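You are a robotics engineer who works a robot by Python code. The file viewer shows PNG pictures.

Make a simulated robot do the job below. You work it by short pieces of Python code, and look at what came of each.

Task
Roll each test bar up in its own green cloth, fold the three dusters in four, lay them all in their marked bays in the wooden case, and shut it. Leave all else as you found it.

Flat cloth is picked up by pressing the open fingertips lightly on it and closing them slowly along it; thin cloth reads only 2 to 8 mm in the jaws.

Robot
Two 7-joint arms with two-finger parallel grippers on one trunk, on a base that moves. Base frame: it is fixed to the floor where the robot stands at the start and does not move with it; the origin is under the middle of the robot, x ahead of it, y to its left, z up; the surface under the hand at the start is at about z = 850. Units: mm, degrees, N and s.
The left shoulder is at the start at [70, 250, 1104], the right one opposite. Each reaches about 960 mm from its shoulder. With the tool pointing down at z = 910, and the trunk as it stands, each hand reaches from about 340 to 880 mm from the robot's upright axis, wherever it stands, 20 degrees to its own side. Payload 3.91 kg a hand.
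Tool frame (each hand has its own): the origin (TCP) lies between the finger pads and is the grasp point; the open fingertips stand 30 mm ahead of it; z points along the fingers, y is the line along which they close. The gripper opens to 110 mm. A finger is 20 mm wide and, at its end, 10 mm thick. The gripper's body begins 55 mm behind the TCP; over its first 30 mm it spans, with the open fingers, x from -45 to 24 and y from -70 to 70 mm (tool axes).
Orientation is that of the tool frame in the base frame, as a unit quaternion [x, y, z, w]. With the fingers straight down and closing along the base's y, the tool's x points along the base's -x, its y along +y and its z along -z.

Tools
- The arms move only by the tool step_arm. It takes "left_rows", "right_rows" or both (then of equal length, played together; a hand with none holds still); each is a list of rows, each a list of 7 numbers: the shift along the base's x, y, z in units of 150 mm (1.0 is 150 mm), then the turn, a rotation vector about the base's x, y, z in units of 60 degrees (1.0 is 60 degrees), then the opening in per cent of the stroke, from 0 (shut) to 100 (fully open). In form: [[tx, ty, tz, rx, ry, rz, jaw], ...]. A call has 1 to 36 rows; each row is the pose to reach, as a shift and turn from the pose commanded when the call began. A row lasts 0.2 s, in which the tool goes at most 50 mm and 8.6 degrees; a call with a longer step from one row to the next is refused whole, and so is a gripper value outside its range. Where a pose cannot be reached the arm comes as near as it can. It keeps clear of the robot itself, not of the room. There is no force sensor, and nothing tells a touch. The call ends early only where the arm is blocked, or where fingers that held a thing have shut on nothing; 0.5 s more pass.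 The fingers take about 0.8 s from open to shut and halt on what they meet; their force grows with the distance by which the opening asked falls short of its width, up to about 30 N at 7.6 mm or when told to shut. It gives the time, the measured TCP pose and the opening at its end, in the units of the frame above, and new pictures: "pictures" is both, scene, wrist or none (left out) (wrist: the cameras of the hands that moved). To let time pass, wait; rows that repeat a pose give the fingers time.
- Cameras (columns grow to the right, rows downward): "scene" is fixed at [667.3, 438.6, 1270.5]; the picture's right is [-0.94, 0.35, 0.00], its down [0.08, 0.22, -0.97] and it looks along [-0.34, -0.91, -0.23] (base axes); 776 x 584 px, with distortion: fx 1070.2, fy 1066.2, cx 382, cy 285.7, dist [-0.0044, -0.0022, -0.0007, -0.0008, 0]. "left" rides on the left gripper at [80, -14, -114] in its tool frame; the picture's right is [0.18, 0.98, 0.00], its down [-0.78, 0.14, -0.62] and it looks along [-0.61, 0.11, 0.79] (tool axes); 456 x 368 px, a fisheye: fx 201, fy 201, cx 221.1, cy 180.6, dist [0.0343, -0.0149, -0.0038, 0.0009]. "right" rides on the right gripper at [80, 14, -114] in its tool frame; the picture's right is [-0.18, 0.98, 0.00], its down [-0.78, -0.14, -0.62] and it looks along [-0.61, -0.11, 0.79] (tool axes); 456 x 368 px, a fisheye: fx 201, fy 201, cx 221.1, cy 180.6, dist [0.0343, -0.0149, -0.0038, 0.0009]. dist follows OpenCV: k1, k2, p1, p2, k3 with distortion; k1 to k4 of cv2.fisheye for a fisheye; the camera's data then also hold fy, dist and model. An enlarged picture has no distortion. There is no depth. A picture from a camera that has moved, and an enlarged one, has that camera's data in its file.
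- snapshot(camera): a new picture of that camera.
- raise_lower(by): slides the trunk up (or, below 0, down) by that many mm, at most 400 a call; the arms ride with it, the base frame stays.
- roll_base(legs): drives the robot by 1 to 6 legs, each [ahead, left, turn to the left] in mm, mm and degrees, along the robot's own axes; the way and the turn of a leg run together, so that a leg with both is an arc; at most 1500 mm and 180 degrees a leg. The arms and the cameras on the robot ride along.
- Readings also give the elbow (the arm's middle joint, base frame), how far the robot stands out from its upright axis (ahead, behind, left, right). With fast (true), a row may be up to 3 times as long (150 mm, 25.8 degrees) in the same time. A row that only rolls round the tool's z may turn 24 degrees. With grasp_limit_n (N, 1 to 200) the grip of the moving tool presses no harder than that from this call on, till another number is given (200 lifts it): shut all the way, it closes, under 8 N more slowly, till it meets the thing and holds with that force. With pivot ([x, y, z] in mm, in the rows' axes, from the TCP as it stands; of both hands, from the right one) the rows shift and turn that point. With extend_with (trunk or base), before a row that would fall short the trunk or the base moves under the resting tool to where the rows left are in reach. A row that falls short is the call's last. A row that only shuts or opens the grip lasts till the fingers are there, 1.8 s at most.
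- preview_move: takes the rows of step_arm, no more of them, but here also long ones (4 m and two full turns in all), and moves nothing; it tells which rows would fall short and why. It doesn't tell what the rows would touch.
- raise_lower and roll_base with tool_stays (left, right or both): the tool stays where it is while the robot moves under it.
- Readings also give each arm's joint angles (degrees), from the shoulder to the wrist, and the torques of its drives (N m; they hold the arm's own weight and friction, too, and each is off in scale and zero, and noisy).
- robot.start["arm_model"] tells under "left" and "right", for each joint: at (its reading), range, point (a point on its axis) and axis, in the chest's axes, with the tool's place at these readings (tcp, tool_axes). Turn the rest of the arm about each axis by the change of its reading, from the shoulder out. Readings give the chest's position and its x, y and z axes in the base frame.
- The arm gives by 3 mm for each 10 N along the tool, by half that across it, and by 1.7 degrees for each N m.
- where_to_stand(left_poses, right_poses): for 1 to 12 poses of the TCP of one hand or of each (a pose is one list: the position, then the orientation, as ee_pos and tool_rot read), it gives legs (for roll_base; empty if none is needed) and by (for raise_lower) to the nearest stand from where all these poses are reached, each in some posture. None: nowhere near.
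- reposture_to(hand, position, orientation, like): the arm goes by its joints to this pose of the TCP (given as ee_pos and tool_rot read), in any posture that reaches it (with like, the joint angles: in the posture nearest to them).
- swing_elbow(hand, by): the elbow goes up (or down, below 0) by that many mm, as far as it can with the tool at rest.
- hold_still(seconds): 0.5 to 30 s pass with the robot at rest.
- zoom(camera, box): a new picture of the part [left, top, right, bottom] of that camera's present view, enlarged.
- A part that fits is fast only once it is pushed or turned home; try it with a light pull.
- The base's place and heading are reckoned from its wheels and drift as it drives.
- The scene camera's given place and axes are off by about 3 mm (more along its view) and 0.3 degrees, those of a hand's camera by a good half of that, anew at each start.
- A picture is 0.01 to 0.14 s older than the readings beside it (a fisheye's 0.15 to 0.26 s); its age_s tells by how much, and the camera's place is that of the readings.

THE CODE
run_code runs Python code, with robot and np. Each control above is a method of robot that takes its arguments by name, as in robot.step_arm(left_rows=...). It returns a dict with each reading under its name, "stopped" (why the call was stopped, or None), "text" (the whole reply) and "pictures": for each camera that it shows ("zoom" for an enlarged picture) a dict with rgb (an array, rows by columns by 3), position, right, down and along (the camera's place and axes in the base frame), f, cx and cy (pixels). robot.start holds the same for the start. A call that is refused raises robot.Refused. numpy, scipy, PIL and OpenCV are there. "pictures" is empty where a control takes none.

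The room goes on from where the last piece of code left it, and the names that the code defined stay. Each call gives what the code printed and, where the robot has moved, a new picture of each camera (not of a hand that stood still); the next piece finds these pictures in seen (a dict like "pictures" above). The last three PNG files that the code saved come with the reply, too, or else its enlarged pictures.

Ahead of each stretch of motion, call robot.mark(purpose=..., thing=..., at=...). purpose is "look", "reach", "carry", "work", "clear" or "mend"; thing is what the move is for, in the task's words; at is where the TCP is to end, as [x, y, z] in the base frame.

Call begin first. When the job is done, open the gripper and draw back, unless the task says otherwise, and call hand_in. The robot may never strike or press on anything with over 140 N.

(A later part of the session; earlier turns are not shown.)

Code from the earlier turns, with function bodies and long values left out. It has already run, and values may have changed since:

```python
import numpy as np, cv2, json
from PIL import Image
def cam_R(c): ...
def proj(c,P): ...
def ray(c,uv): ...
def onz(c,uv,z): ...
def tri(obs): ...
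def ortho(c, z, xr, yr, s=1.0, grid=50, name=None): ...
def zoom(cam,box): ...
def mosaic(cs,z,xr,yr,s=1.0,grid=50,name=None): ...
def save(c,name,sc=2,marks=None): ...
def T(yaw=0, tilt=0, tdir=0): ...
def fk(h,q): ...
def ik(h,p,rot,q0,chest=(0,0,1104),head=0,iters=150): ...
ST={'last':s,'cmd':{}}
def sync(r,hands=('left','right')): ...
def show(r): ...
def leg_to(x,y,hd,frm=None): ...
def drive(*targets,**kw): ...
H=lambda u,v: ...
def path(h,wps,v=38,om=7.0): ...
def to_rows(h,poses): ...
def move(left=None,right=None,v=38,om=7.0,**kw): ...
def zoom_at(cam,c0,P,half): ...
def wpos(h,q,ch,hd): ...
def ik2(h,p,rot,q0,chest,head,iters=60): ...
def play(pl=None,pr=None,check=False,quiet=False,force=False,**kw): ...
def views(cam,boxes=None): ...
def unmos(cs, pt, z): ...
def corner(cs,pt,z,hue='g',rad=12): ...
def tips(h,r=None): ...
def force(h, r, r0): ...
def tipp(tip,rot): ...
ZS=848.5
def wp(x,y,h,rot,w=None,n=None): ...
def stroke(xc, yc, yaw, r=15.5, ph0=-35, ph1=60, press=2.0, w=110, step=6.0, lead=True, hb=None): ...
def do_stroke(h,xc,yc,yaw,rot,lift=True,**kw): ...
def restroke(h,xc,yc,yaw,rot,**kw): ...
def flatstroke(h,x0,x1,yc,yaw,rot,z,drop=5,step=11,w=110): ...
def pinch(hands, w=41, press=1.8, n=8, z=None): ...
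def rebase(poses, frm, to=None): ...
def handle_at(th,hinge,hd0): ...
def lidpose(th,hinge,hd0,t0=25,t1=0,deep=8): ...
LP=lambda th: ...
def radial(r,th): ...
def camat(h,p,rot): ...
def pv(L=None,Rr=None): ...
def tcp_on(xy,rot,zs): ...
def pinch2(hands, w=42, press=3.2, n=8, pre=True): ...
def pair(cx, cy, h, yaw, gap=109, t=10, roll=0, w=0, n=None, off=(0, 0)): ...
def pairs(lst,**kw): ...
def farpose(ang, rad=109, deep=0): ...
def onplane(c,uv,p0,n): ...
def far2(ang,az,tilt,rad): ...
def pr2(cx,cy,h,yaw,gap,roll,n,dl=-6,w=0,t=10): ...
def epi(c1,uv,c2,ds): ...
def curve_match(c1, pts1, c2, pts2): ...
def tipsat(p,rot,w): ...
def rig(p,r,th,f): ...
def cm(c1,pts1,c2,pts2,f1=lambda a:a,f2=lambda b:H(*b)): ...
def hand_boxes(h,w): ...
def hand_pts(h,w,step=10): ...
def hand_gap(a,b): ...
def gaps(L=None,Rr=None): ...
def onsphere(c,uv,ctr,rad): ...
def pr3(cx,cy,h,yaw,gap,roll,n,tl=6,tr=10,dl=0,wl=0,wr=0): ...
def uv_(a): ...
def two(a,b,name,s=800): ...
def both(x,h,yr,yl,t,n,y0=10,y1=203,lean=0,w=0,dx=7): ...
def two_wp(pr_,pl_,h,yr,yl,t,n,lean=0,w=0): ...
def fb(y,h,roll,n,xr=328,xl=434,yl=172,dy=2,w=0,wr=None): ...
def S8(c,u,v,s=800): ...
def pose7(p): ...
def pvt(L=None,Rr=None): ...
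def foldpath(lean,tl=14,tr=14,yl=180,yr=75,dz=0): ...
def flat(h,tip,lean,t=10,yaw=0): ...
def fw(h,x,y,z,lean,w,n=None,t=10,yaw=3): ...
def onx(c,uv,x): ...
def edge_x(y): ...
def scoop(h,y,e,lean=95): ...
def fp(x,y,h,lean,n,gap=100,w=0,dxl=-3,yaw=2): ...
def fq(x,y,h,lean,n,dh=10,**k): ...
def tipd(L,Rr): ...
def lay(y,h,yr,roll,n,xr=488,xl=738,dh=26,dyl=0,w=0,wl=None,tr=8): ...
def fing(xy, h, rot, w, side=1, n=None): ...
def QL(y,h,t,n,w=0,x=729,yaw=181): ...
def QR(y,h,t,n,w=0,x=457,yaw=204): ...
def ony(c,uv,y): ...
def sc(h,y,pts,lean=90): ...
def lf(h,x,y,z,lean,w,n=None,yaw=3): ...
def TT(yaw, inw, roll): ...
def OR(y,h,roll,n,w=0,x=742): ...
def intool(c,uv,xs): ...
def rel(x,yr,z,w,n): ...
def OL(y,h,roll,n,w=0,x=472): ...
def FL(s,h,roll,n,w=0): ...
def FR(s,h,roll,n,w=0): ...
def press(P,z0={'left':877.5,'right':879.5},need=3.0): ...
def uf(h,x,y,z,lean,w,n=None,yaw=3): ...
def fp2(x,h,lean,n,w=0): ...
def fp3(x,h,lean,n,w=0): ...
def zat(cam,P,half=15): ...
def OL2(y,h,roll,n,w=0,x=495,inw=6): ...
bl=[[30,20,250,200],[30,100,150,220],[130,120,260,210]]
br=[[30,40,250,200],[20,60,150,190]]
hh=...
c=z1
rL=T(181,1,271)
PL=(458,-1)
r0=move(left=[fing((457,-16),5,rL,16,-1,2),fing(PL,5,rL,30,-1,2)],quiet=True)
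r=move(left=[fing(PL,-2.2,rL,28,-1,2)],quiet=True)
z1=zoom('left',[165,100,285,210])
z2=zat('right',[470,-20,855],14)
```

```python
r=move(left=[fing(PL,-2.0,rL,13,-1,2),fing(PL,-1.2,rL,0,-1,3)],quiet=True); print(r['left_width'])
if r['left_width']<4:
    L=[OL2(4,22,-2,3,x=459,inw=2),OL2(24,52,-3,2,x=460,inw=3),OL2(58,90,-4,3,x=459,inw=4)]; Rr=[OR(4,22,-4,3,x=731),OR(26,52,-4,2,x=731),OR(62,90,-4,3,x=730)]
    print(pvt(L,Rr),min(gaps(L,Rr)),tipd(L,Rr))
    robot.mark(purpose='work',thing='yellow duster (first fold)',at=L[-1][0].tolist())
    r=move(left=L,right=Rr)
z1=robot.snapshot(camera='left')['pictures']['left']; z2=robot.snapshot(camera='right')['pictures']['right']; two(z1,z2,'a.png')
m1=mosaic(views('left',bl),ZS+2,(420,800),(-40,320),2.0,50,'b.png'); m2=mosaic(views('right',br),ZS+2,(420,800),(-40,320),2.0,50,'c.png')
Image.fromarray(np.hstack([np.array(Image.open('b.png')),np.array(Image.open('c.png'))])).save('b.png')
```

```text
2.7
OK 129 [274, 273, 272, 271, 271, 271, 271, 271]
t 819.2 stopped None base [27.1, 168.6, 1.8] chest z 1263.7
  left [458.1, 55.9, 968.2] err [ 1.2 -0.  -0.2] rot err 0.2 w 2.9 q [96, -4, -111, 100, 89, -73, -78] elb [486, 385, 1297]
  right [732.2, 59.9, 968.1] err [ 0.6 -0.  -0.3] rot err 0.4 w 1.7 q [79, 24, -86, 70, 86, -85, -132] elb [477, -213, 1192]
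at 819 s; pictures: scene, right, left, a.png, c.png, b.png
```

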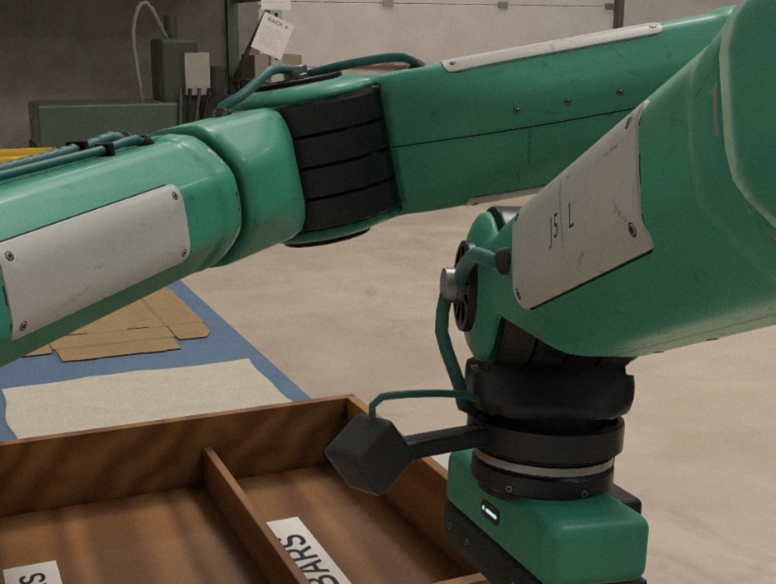

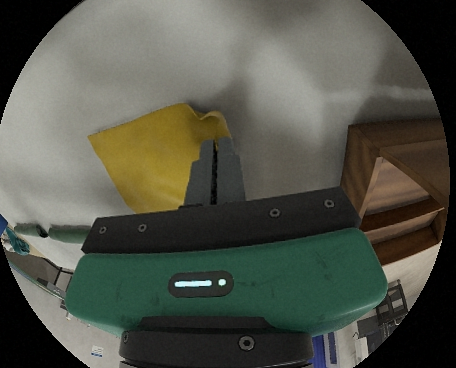

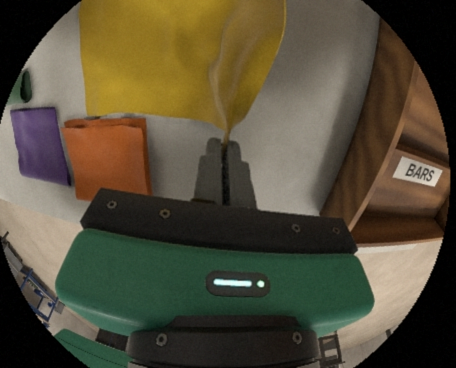

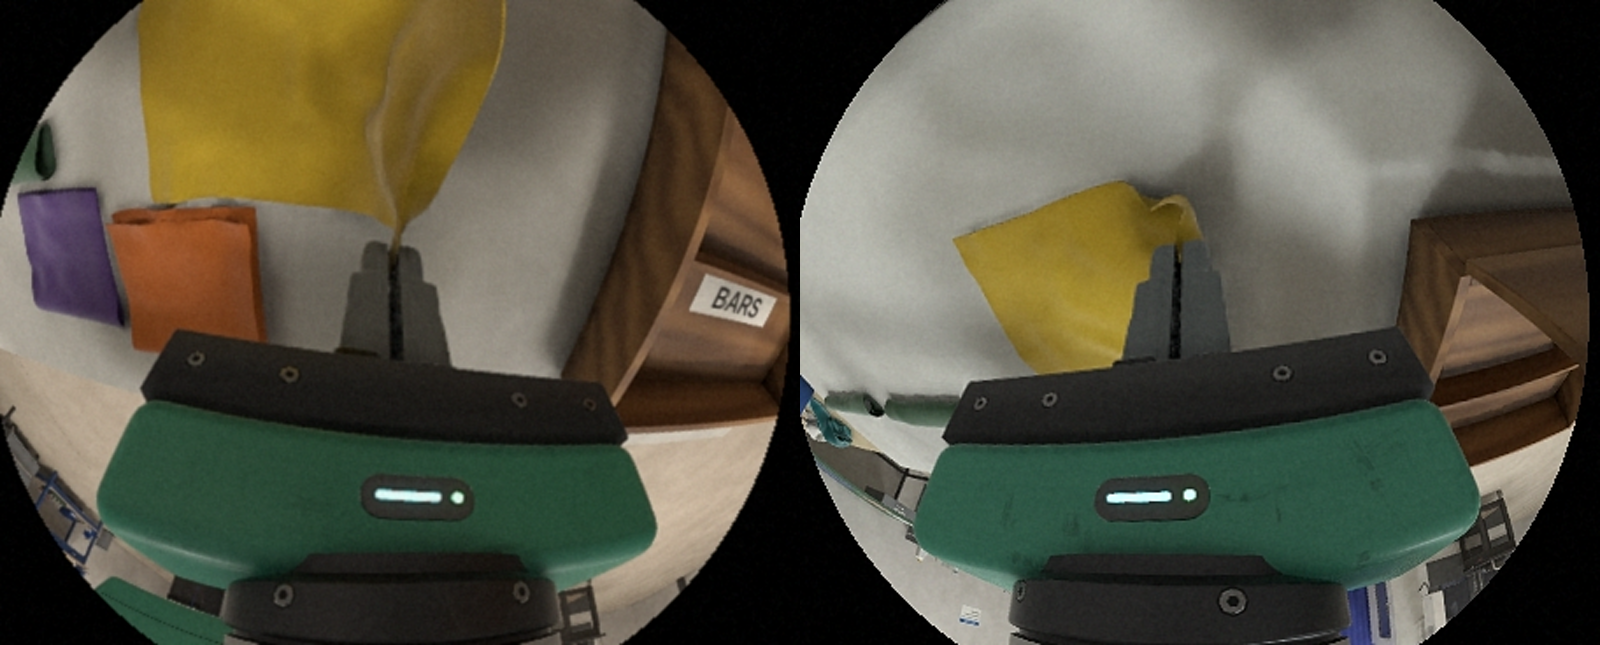

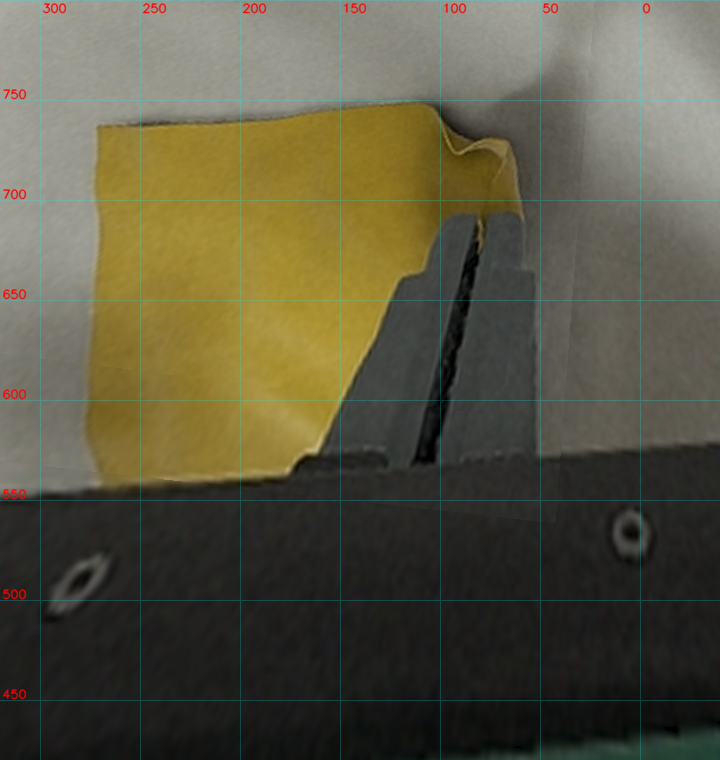

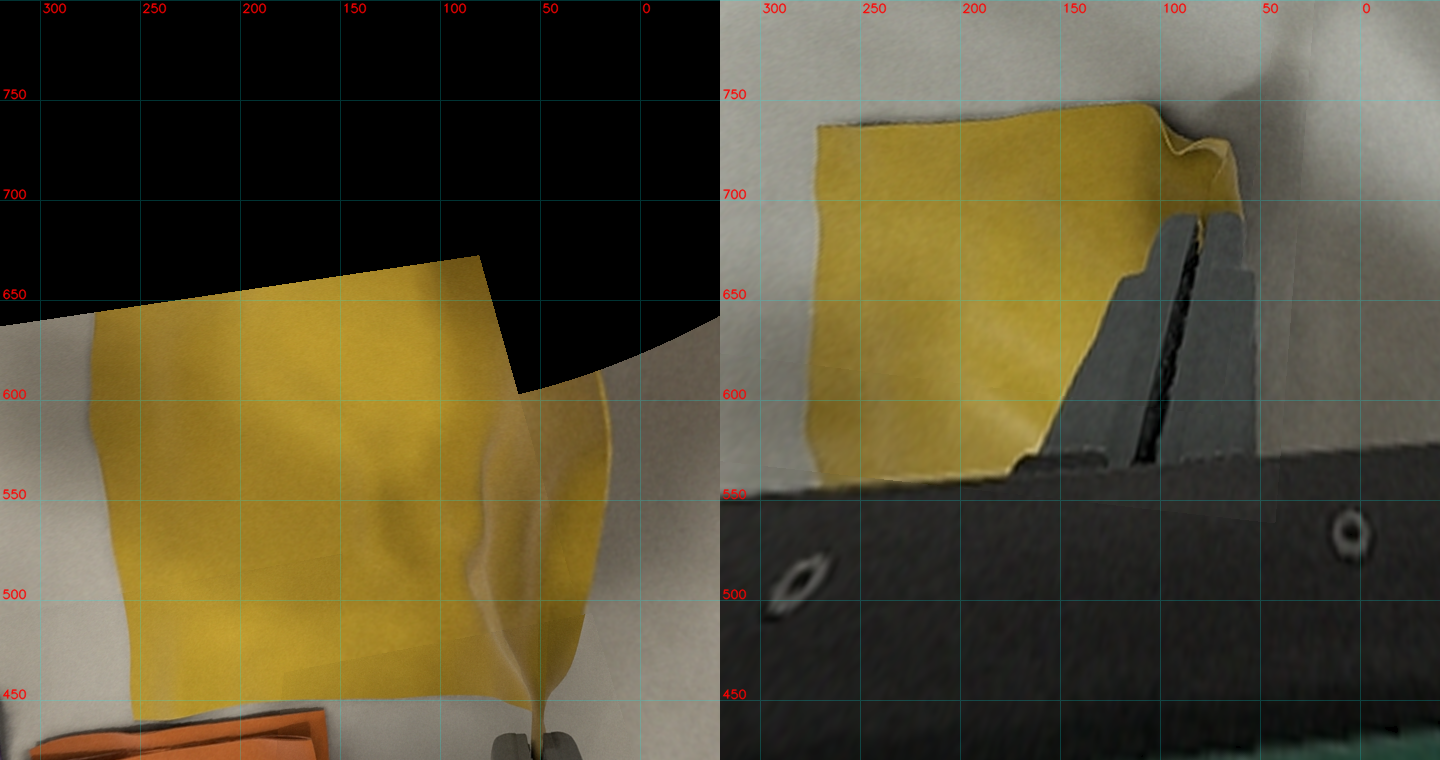

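```python
L=[OL2(106,104,2,3,x=457,inw=4),OL2(150,90,12,2,x=455,inw=4),OL2(188,58,20,3,x=454,inw=4)]
Rr=[OR(122,124,2,3,x=729),OR(176,106,12,2,x=727),OR(218,68,20,3,x=725)]
print(pvt(L,Rr),min(gaps(L,Rr)),tipd(L,Rr))
if pvt(L,Rr)=='OK' and min(gaps(L,Rr))>20: r=move(left=L,right=Rr)
z1=robot.snapshot(camera='left')['pictures']['left']; z2=robot.snapshot(camera='right')['pictures']['right']; two(z1,z2,'a.png')
bl=[[130,40,350,200],[140,90,260,190],[240,90,360,190]]; br=[[150,60,340,200],[160,80,320,160]]
m1=mosaic(views('left',bl),ZS+3,(420,780),(60,310),2.4,50,'b.png'); m2=mosaic(views('right',br),ZS+3,(420,780),(60,310),2.4,50,'c.png')
Image.fromarray(np.hstack([np.array(Image.open('b.png')),np.array(Image.open('c.png'))])).save('b.png')
```

```text
OK 134 [271, 272, 273, 274, 274, 273, 273, 273]
t 822.0 stopped None base [27.1, 168.6, 1.8] chest z 1263.8
  left [452.9, 199.1, 934.4] err [ 1.   0.8 -0.2] rot err 0.1 w 2.7 q [90, 28, -115, 122, 68, -50, -82] elb [442, 607, 1252]
  right [726.5, 229.4, 944.0] err [-0.   1.1 -0.7] rot err 0.1 w 1.7 q [80, -10, -97, 38, 78, -96, -129] elb [486, 24, 1196]
at 822 s; pictures: scene, right, left, a.png, c.png, b.png
```

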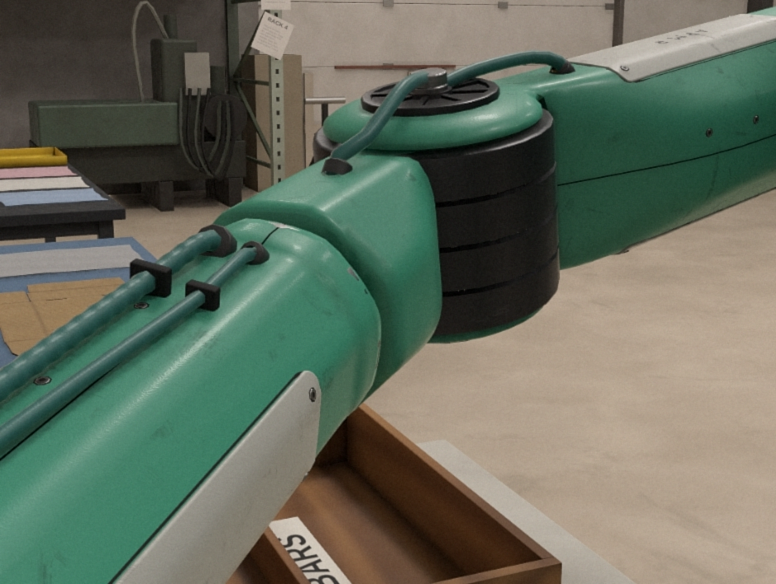

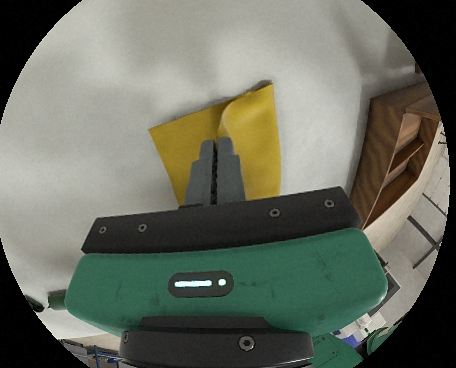

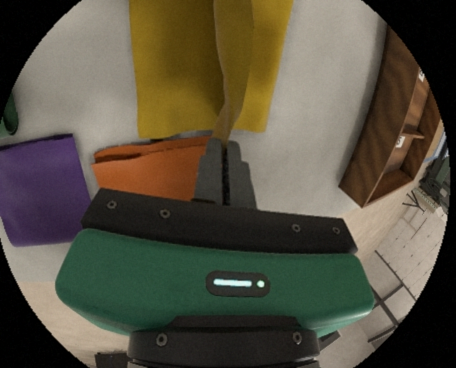

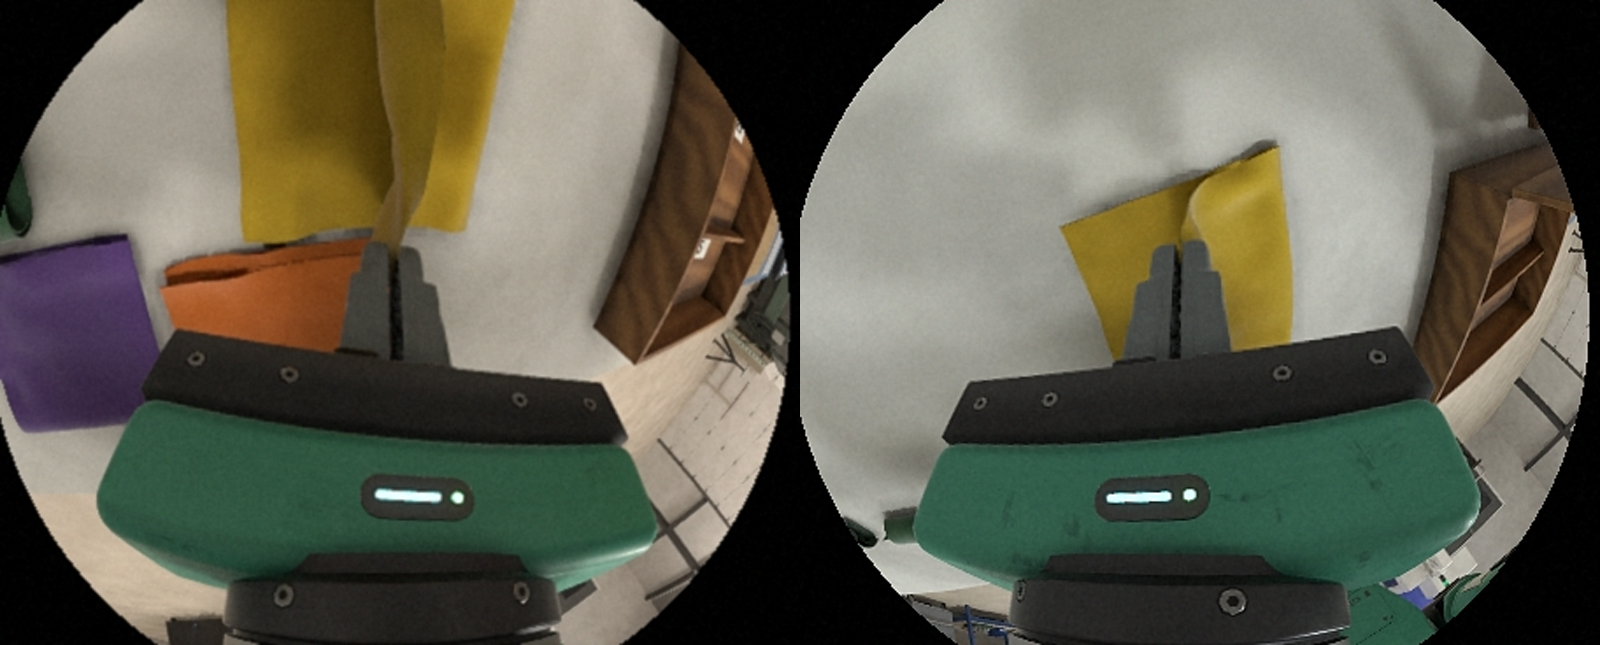

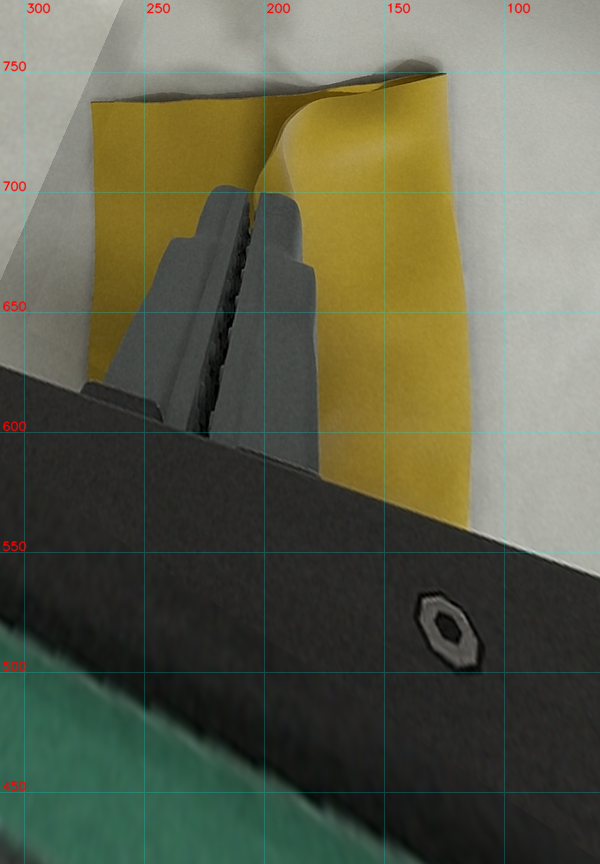

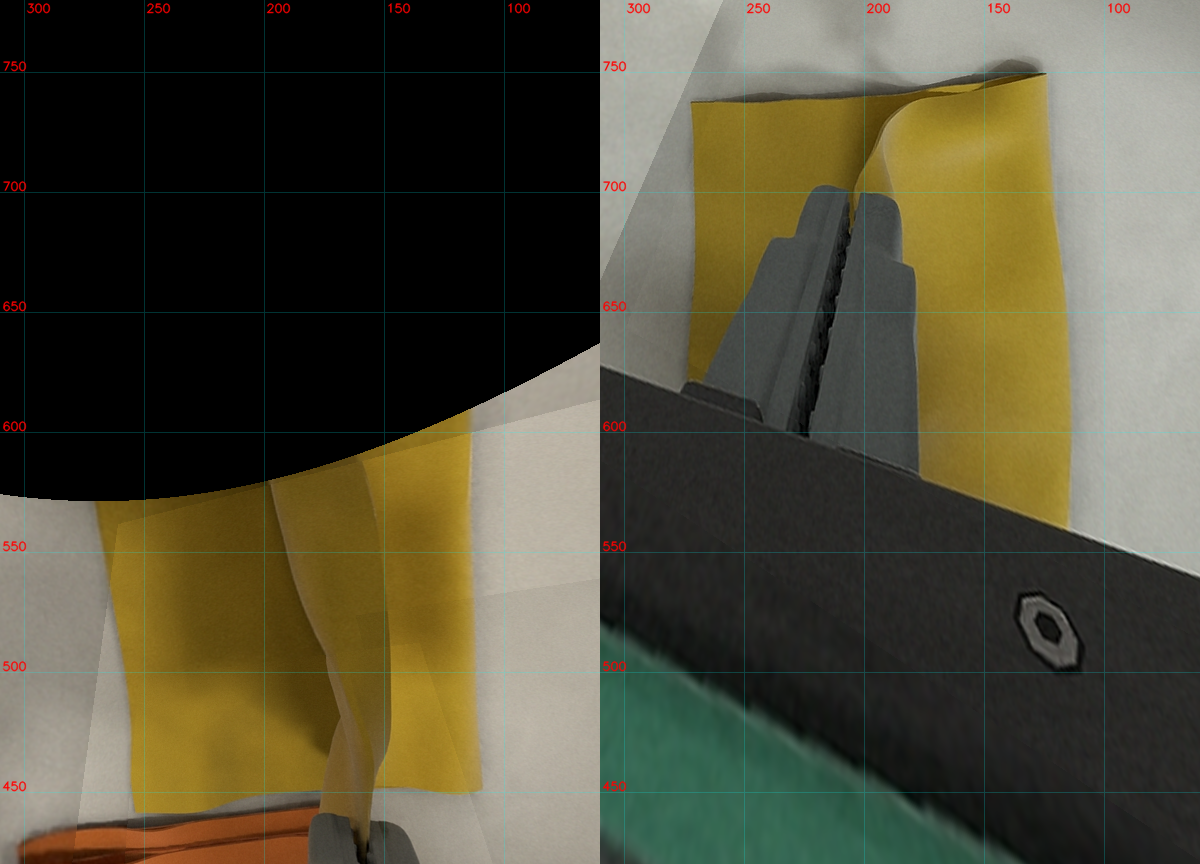

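```python
L=[OL2(214,32,22,2,x=453,inw=4),OL2(227,15,22,2,x=453,inw=4)]
Rr=[OR(244,36,24,2,x=725),OR(256,16,24,2,x=725)]
if pvt(L,Rr)=='OK' and min(gaps(L,Rr))>20: r=move(left=L,right=Rr)
z1=robot.snapshot(camera='left')['pictures']['left']; z2=robot.snapshot(camera='right')['pictures']['right']; two(z1,z2,'a.png')
m1=mosaic(views('left',bl),ZS+3,(420,780),(60,310),2.4,50,'b.png'); m2=mosaic(views('right',br),ZS+3,(420,780),(60,310),2.4,50,'c.png')
Image.fromarray(np.hstack([np.array(Image.open('b.png')),np.array(Image.open('c.png'))])).save('b.png')
```

```text
at 822 s; pictures: scene, a.png, c.png, b.png
```

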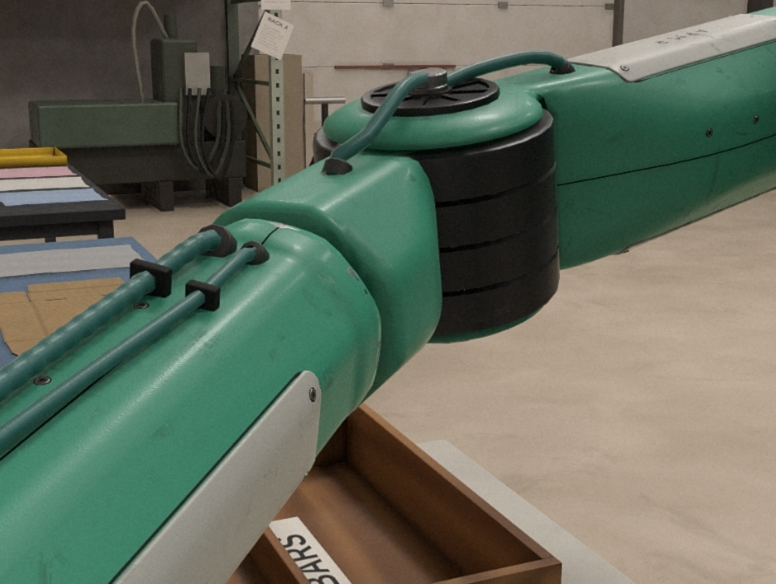

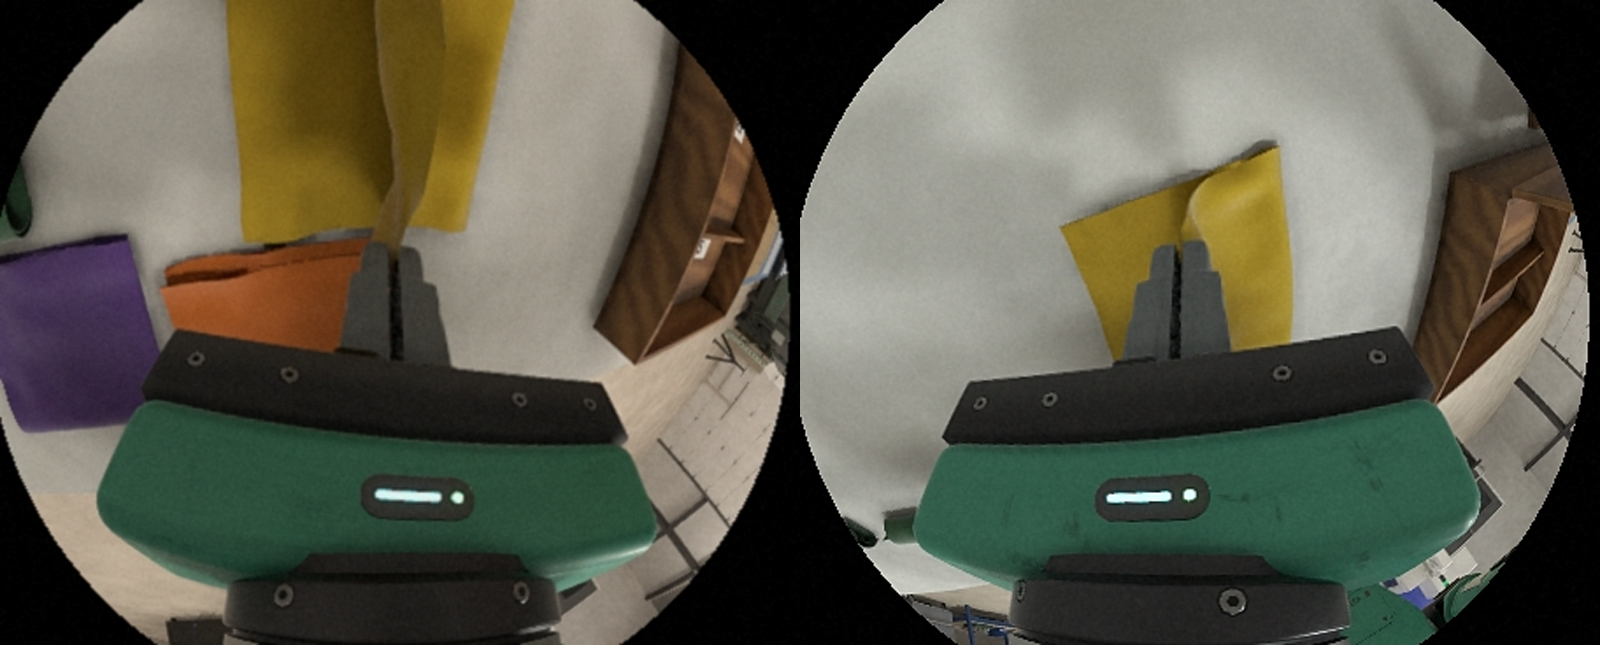

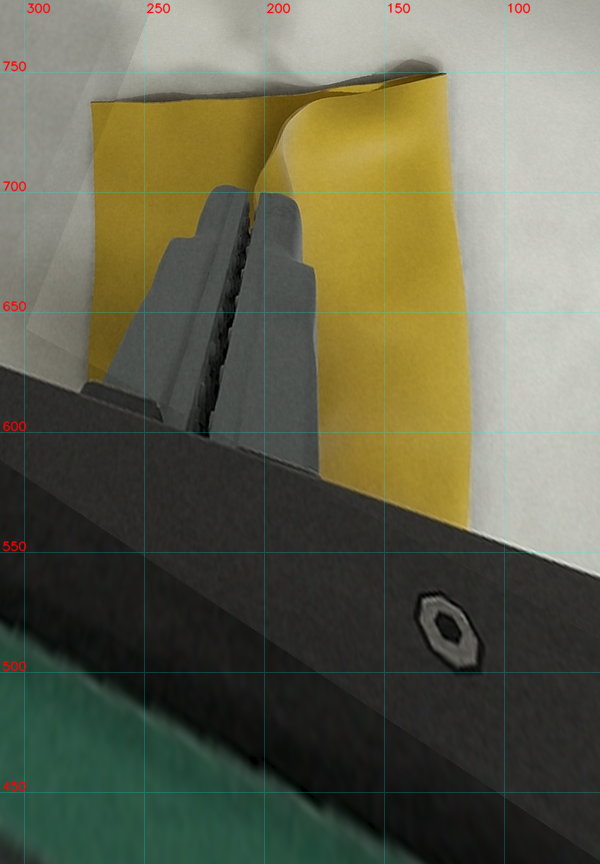

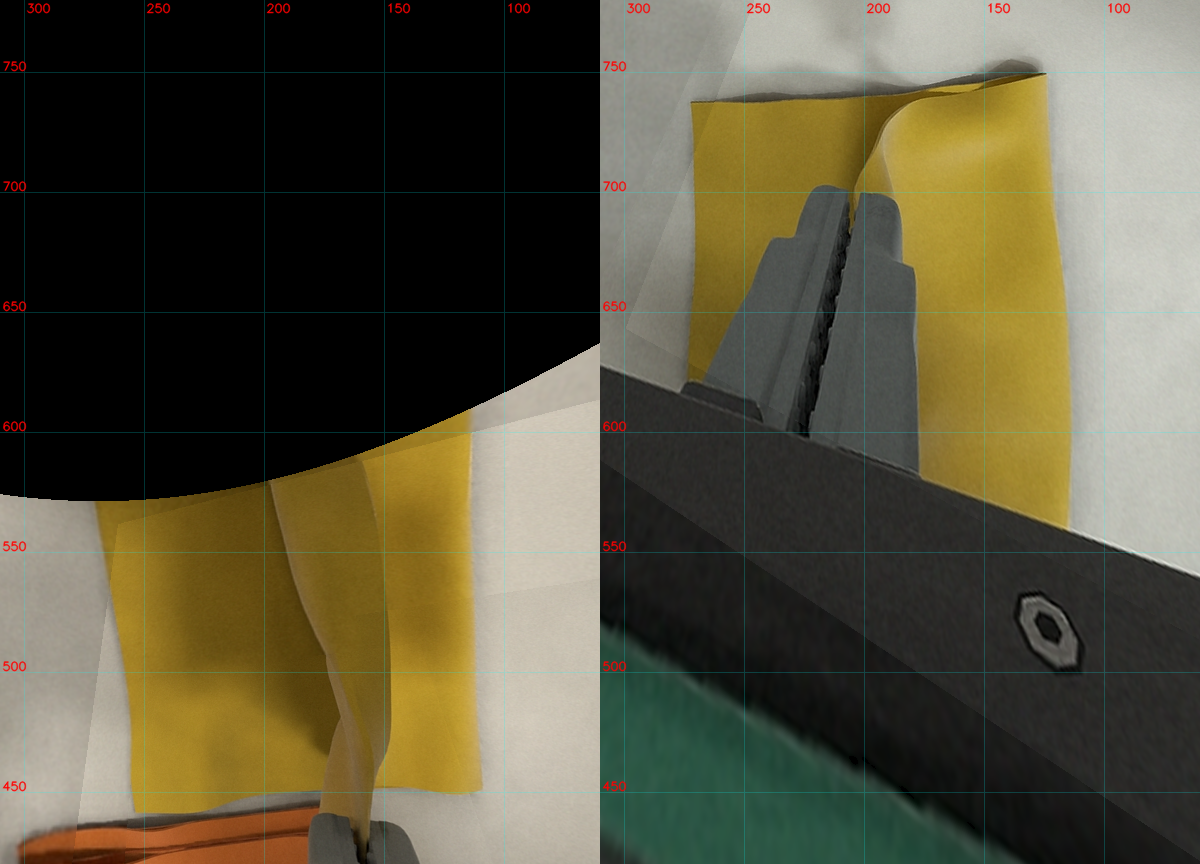

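```python
print(pvt(L,Rr),gaps(L,Rr))
for ro in (12,16,20):
    L2=[OL2(214,32,ro,2,x=453,inw=4),OL2(227,15,ro,2,x=453,inw=4),OL2(254,12,ro,3,x=453,inw=4,w=12)]
    Rr2=[OR(244,36,ro,2,x=725),OR(256,16,ro,2,x=725),OR(280,17,ro,3,x=725,w=12)]
    print(ro,pvt(L2,None),'|',pvt(None,Rr2))
```

```text
right hand would fall short: row 2, 3, 4 (row 2: joint 2 at its end (1 is at the shoulder); short by 5.0 mm and 0.0 degrees; the last pose is in reach [134, 135, 135, 135]
12 OK | OK
16 OK | right hand would fall short: row 6, 7 (row 6: joint 2 at its end (1 is at the shoulder); short by 10.0 mm and 0.0 degrees; the last pose is in reach w
20 OK | right hand would fall short: row 4, 5, 6, 7 (row 4: joint 2 at its end (1 is at the shoulder); short by 10.0 mm and 0.0 degrees; the last pose is in r
at 822 s; pictures: scene
```

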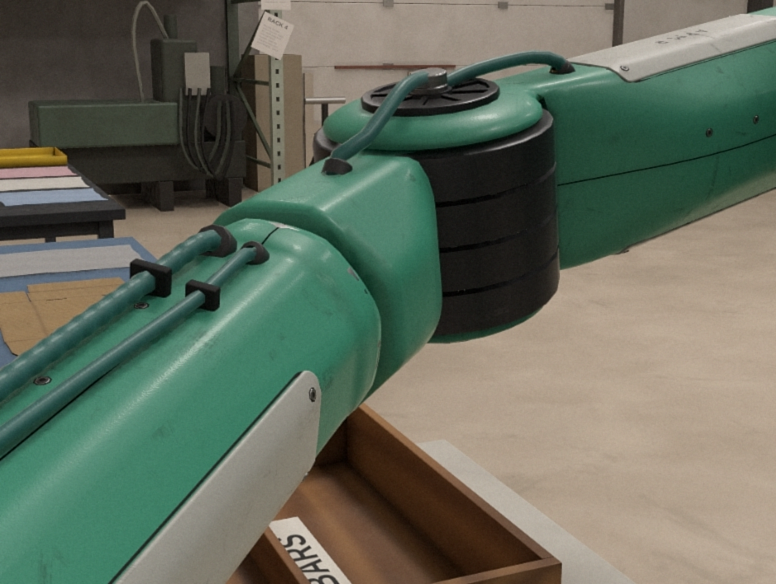

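```python
L=[OL2(214,32,20,2,x=453,inw=4),OL2(227,15,20,2,x=453,inw=4)]
Rr=[OR(244,36,14,2,x=725),OR(256,15,12,2,x=725)]
print(pvt(L,Rr))
if pvt(L,Rr)=='OK' and min(gaps(L,Rr))>20: r=move(left=L,right=Rr)
z1=robot.snapshot(camera='left')['pictures']['left']; z2=robot.snapshot(camera='right')['pictures']['right']; two(z1,z2,'a.png')
m1=mosaic(views('left',bl),ZS+3,(420,780),(60,310),2.4,50,'b.png'); m2=mosaic(views('right',br),ZS+3,(420,780),(60,310),2.4,50,'c.png')
Image.fromarray(np.hstack([np.array(Image.open('b.png')),np.array(Image.open('c.png'))])).save('b.png')
```

```text
OK
t 824.0 stopped None base [27.1, 168.6, 1.8] chest z 1263.8
  left [452.0, 237.7, 891.5] err [ 1.1  0.4 -0.1] rot err 0.1 w 2.7 q [86, 33, -119, 121, 63, -46, -85] elb [423, 637, 1229]
  right [726.8, 262.4, 892.9] err [0.2 0.2 0.1] rot err 0.2 w 1.7 q [75, -14, -94, 29, 77, -88, -132] elb [471, 52, 1166]
at 824 s; pictures: scene, right, left, a.png, c.png, b.png
```

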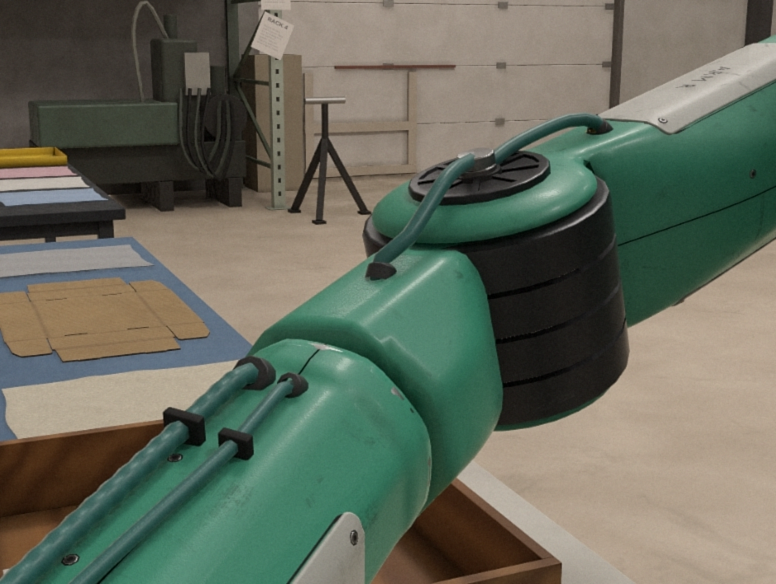

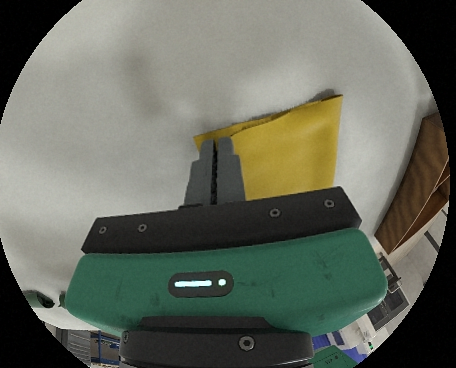

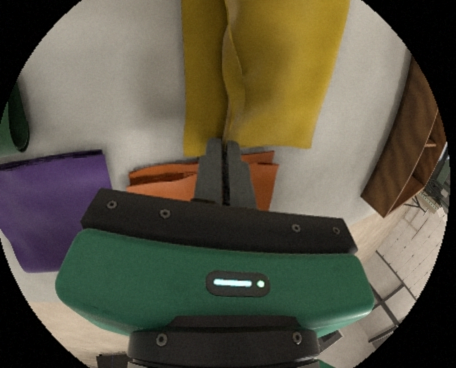

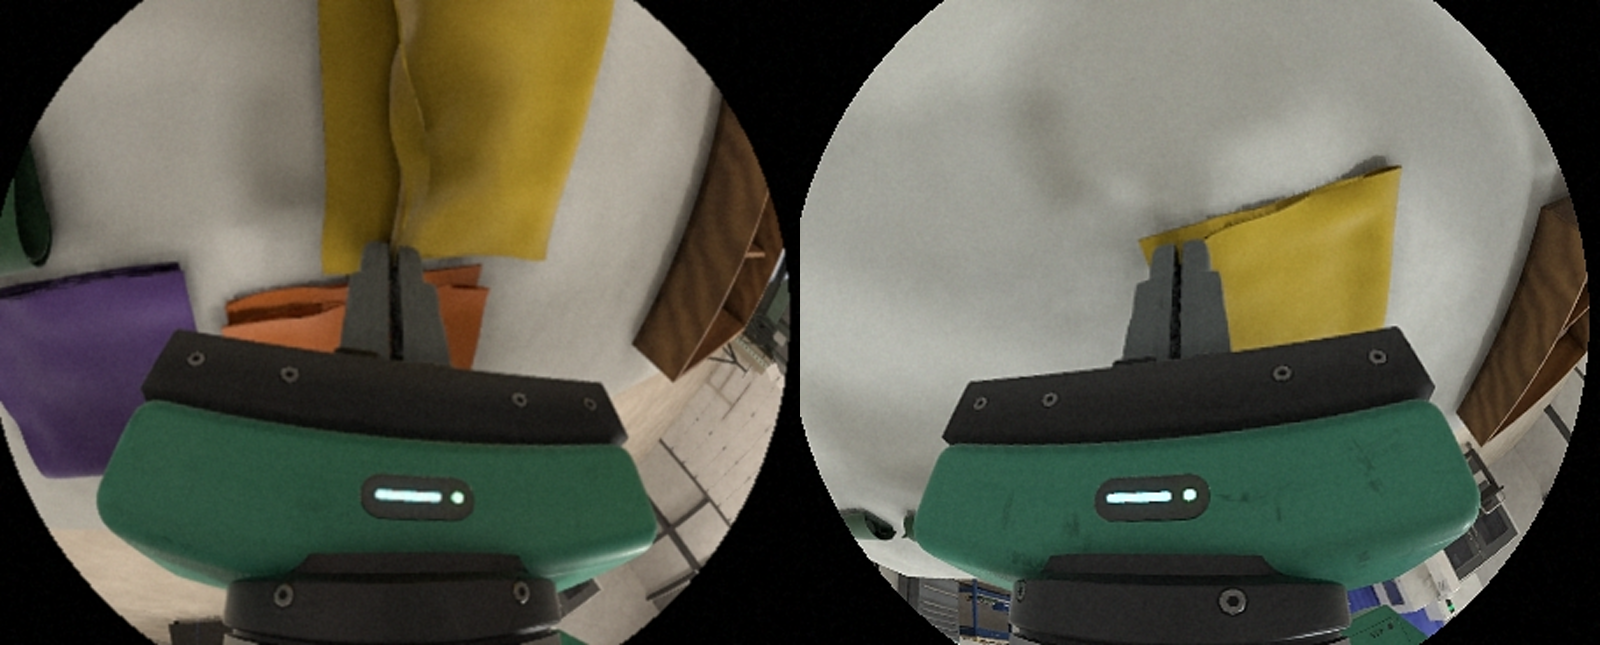

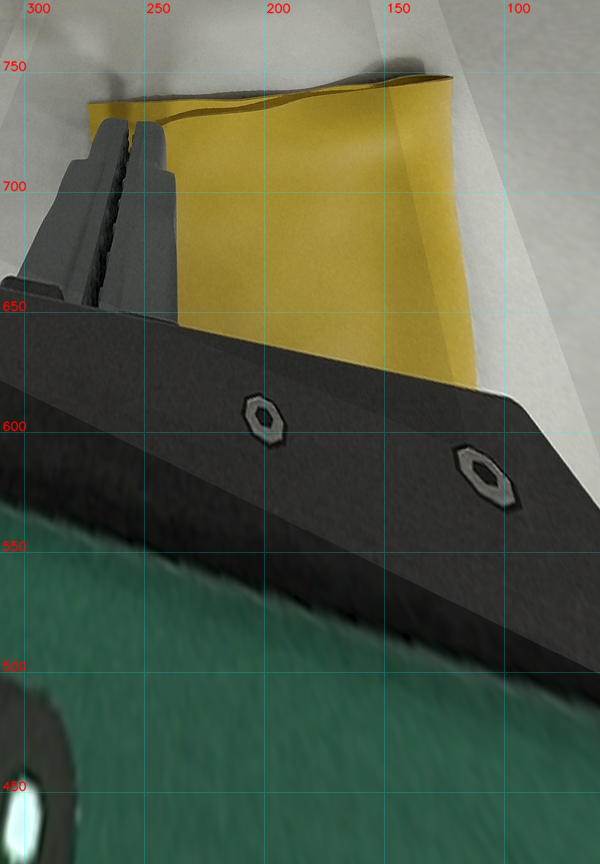

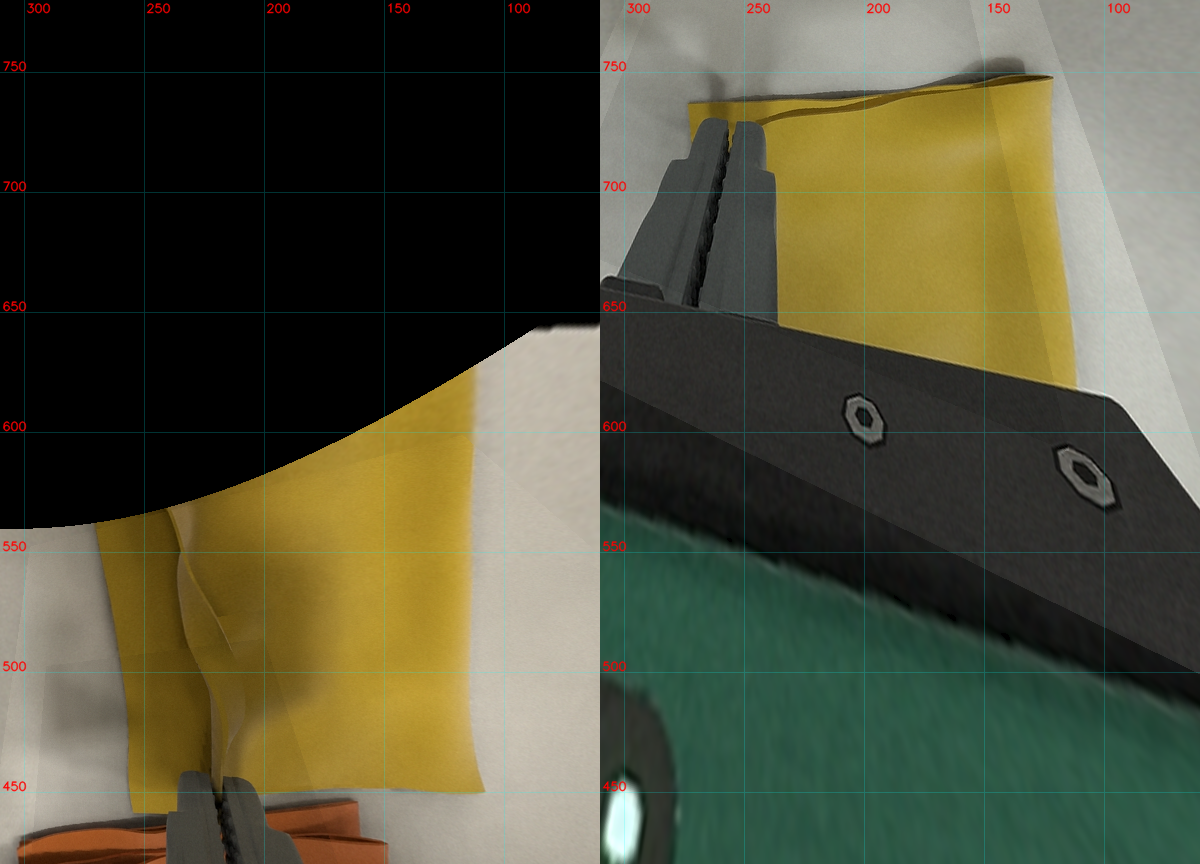

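```python
L=[OL2(226,14,14,2,w=15,x=453,inw=2),OL2(240,9,6,2,w=15,x=453,inw=2),OL2(268,9,6,3,w=15,x=453,inw=2),OL2(272,55,4,2,w=20,x=462,inw=2),wp(505,222,85,T(228,0,0),30,7),wp(530,188,70,T(274,0,0),34,7)]
Rr=[OR(256,14,10,2,w=12,x=725),OR(264,12,8,2,w=12,x=725),OR(284,14,6,3,w=12,x=725),OR(282,55,4,2,w=20,x=725),wp(720,232,85,T(137,0,0),30,7),wp(708,200,70,T(94,0,0),34,7)]
print(pvt(L,Rr),gaps(L,Rr))
robot.mark(purpose='clear',thing='yellow duster (first fold made)',at=L[-1][0].tolist())
if pvt(L,Rr)=='OK' and min(gaps(L,Rr))>20: r=move(left=L,right=Rr)
z1=robot.snapshot(camera='left')['pictures']['left']; z2=robot.snapshot(camera='right')['pictures']['right']; two(z1,z2,'a.png')
m1=mosaic(views('left'),ZS+4,(410,780),(60,310),2.5,50,'b.png'); m2=mosaic(views('right'),ZS+4,(410,780),(60,310),2.5,50,'c.png')
Image.fromarray(np.hstack([np.array(Image.open('b.png')),np.array(Image.open('c.png'))])).save('b.png')
```

```text
OK [133, 131, 131, 132, 132, 132, 131, 128, 123, 117, 110, 104, 100, 99, 99, 89, 75, 62, 51, 43, 38, 35, 35, 34]
t 829.9 stopped None base [27.1, 168.6, 1.8] chest z 1263.4
  left [530.8, 187.5, 948.1] err [ 0.8 -0.5 -0.4] rot err 0.2 w 33.4 q [94, 16, -113, 103, 88, -68, -1] elb [474, 525, 1283]
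  right [708.5, 200.6, 947.6] err [ 0.5  0.6 -0.9] rot err 0.2 w 35.0 q [77, 8, -88, 65, 78, -85, -35] elb [496, -104, 1177]
at 830 s; pictures: scene, right, left, a.png, c.png, b.png
```

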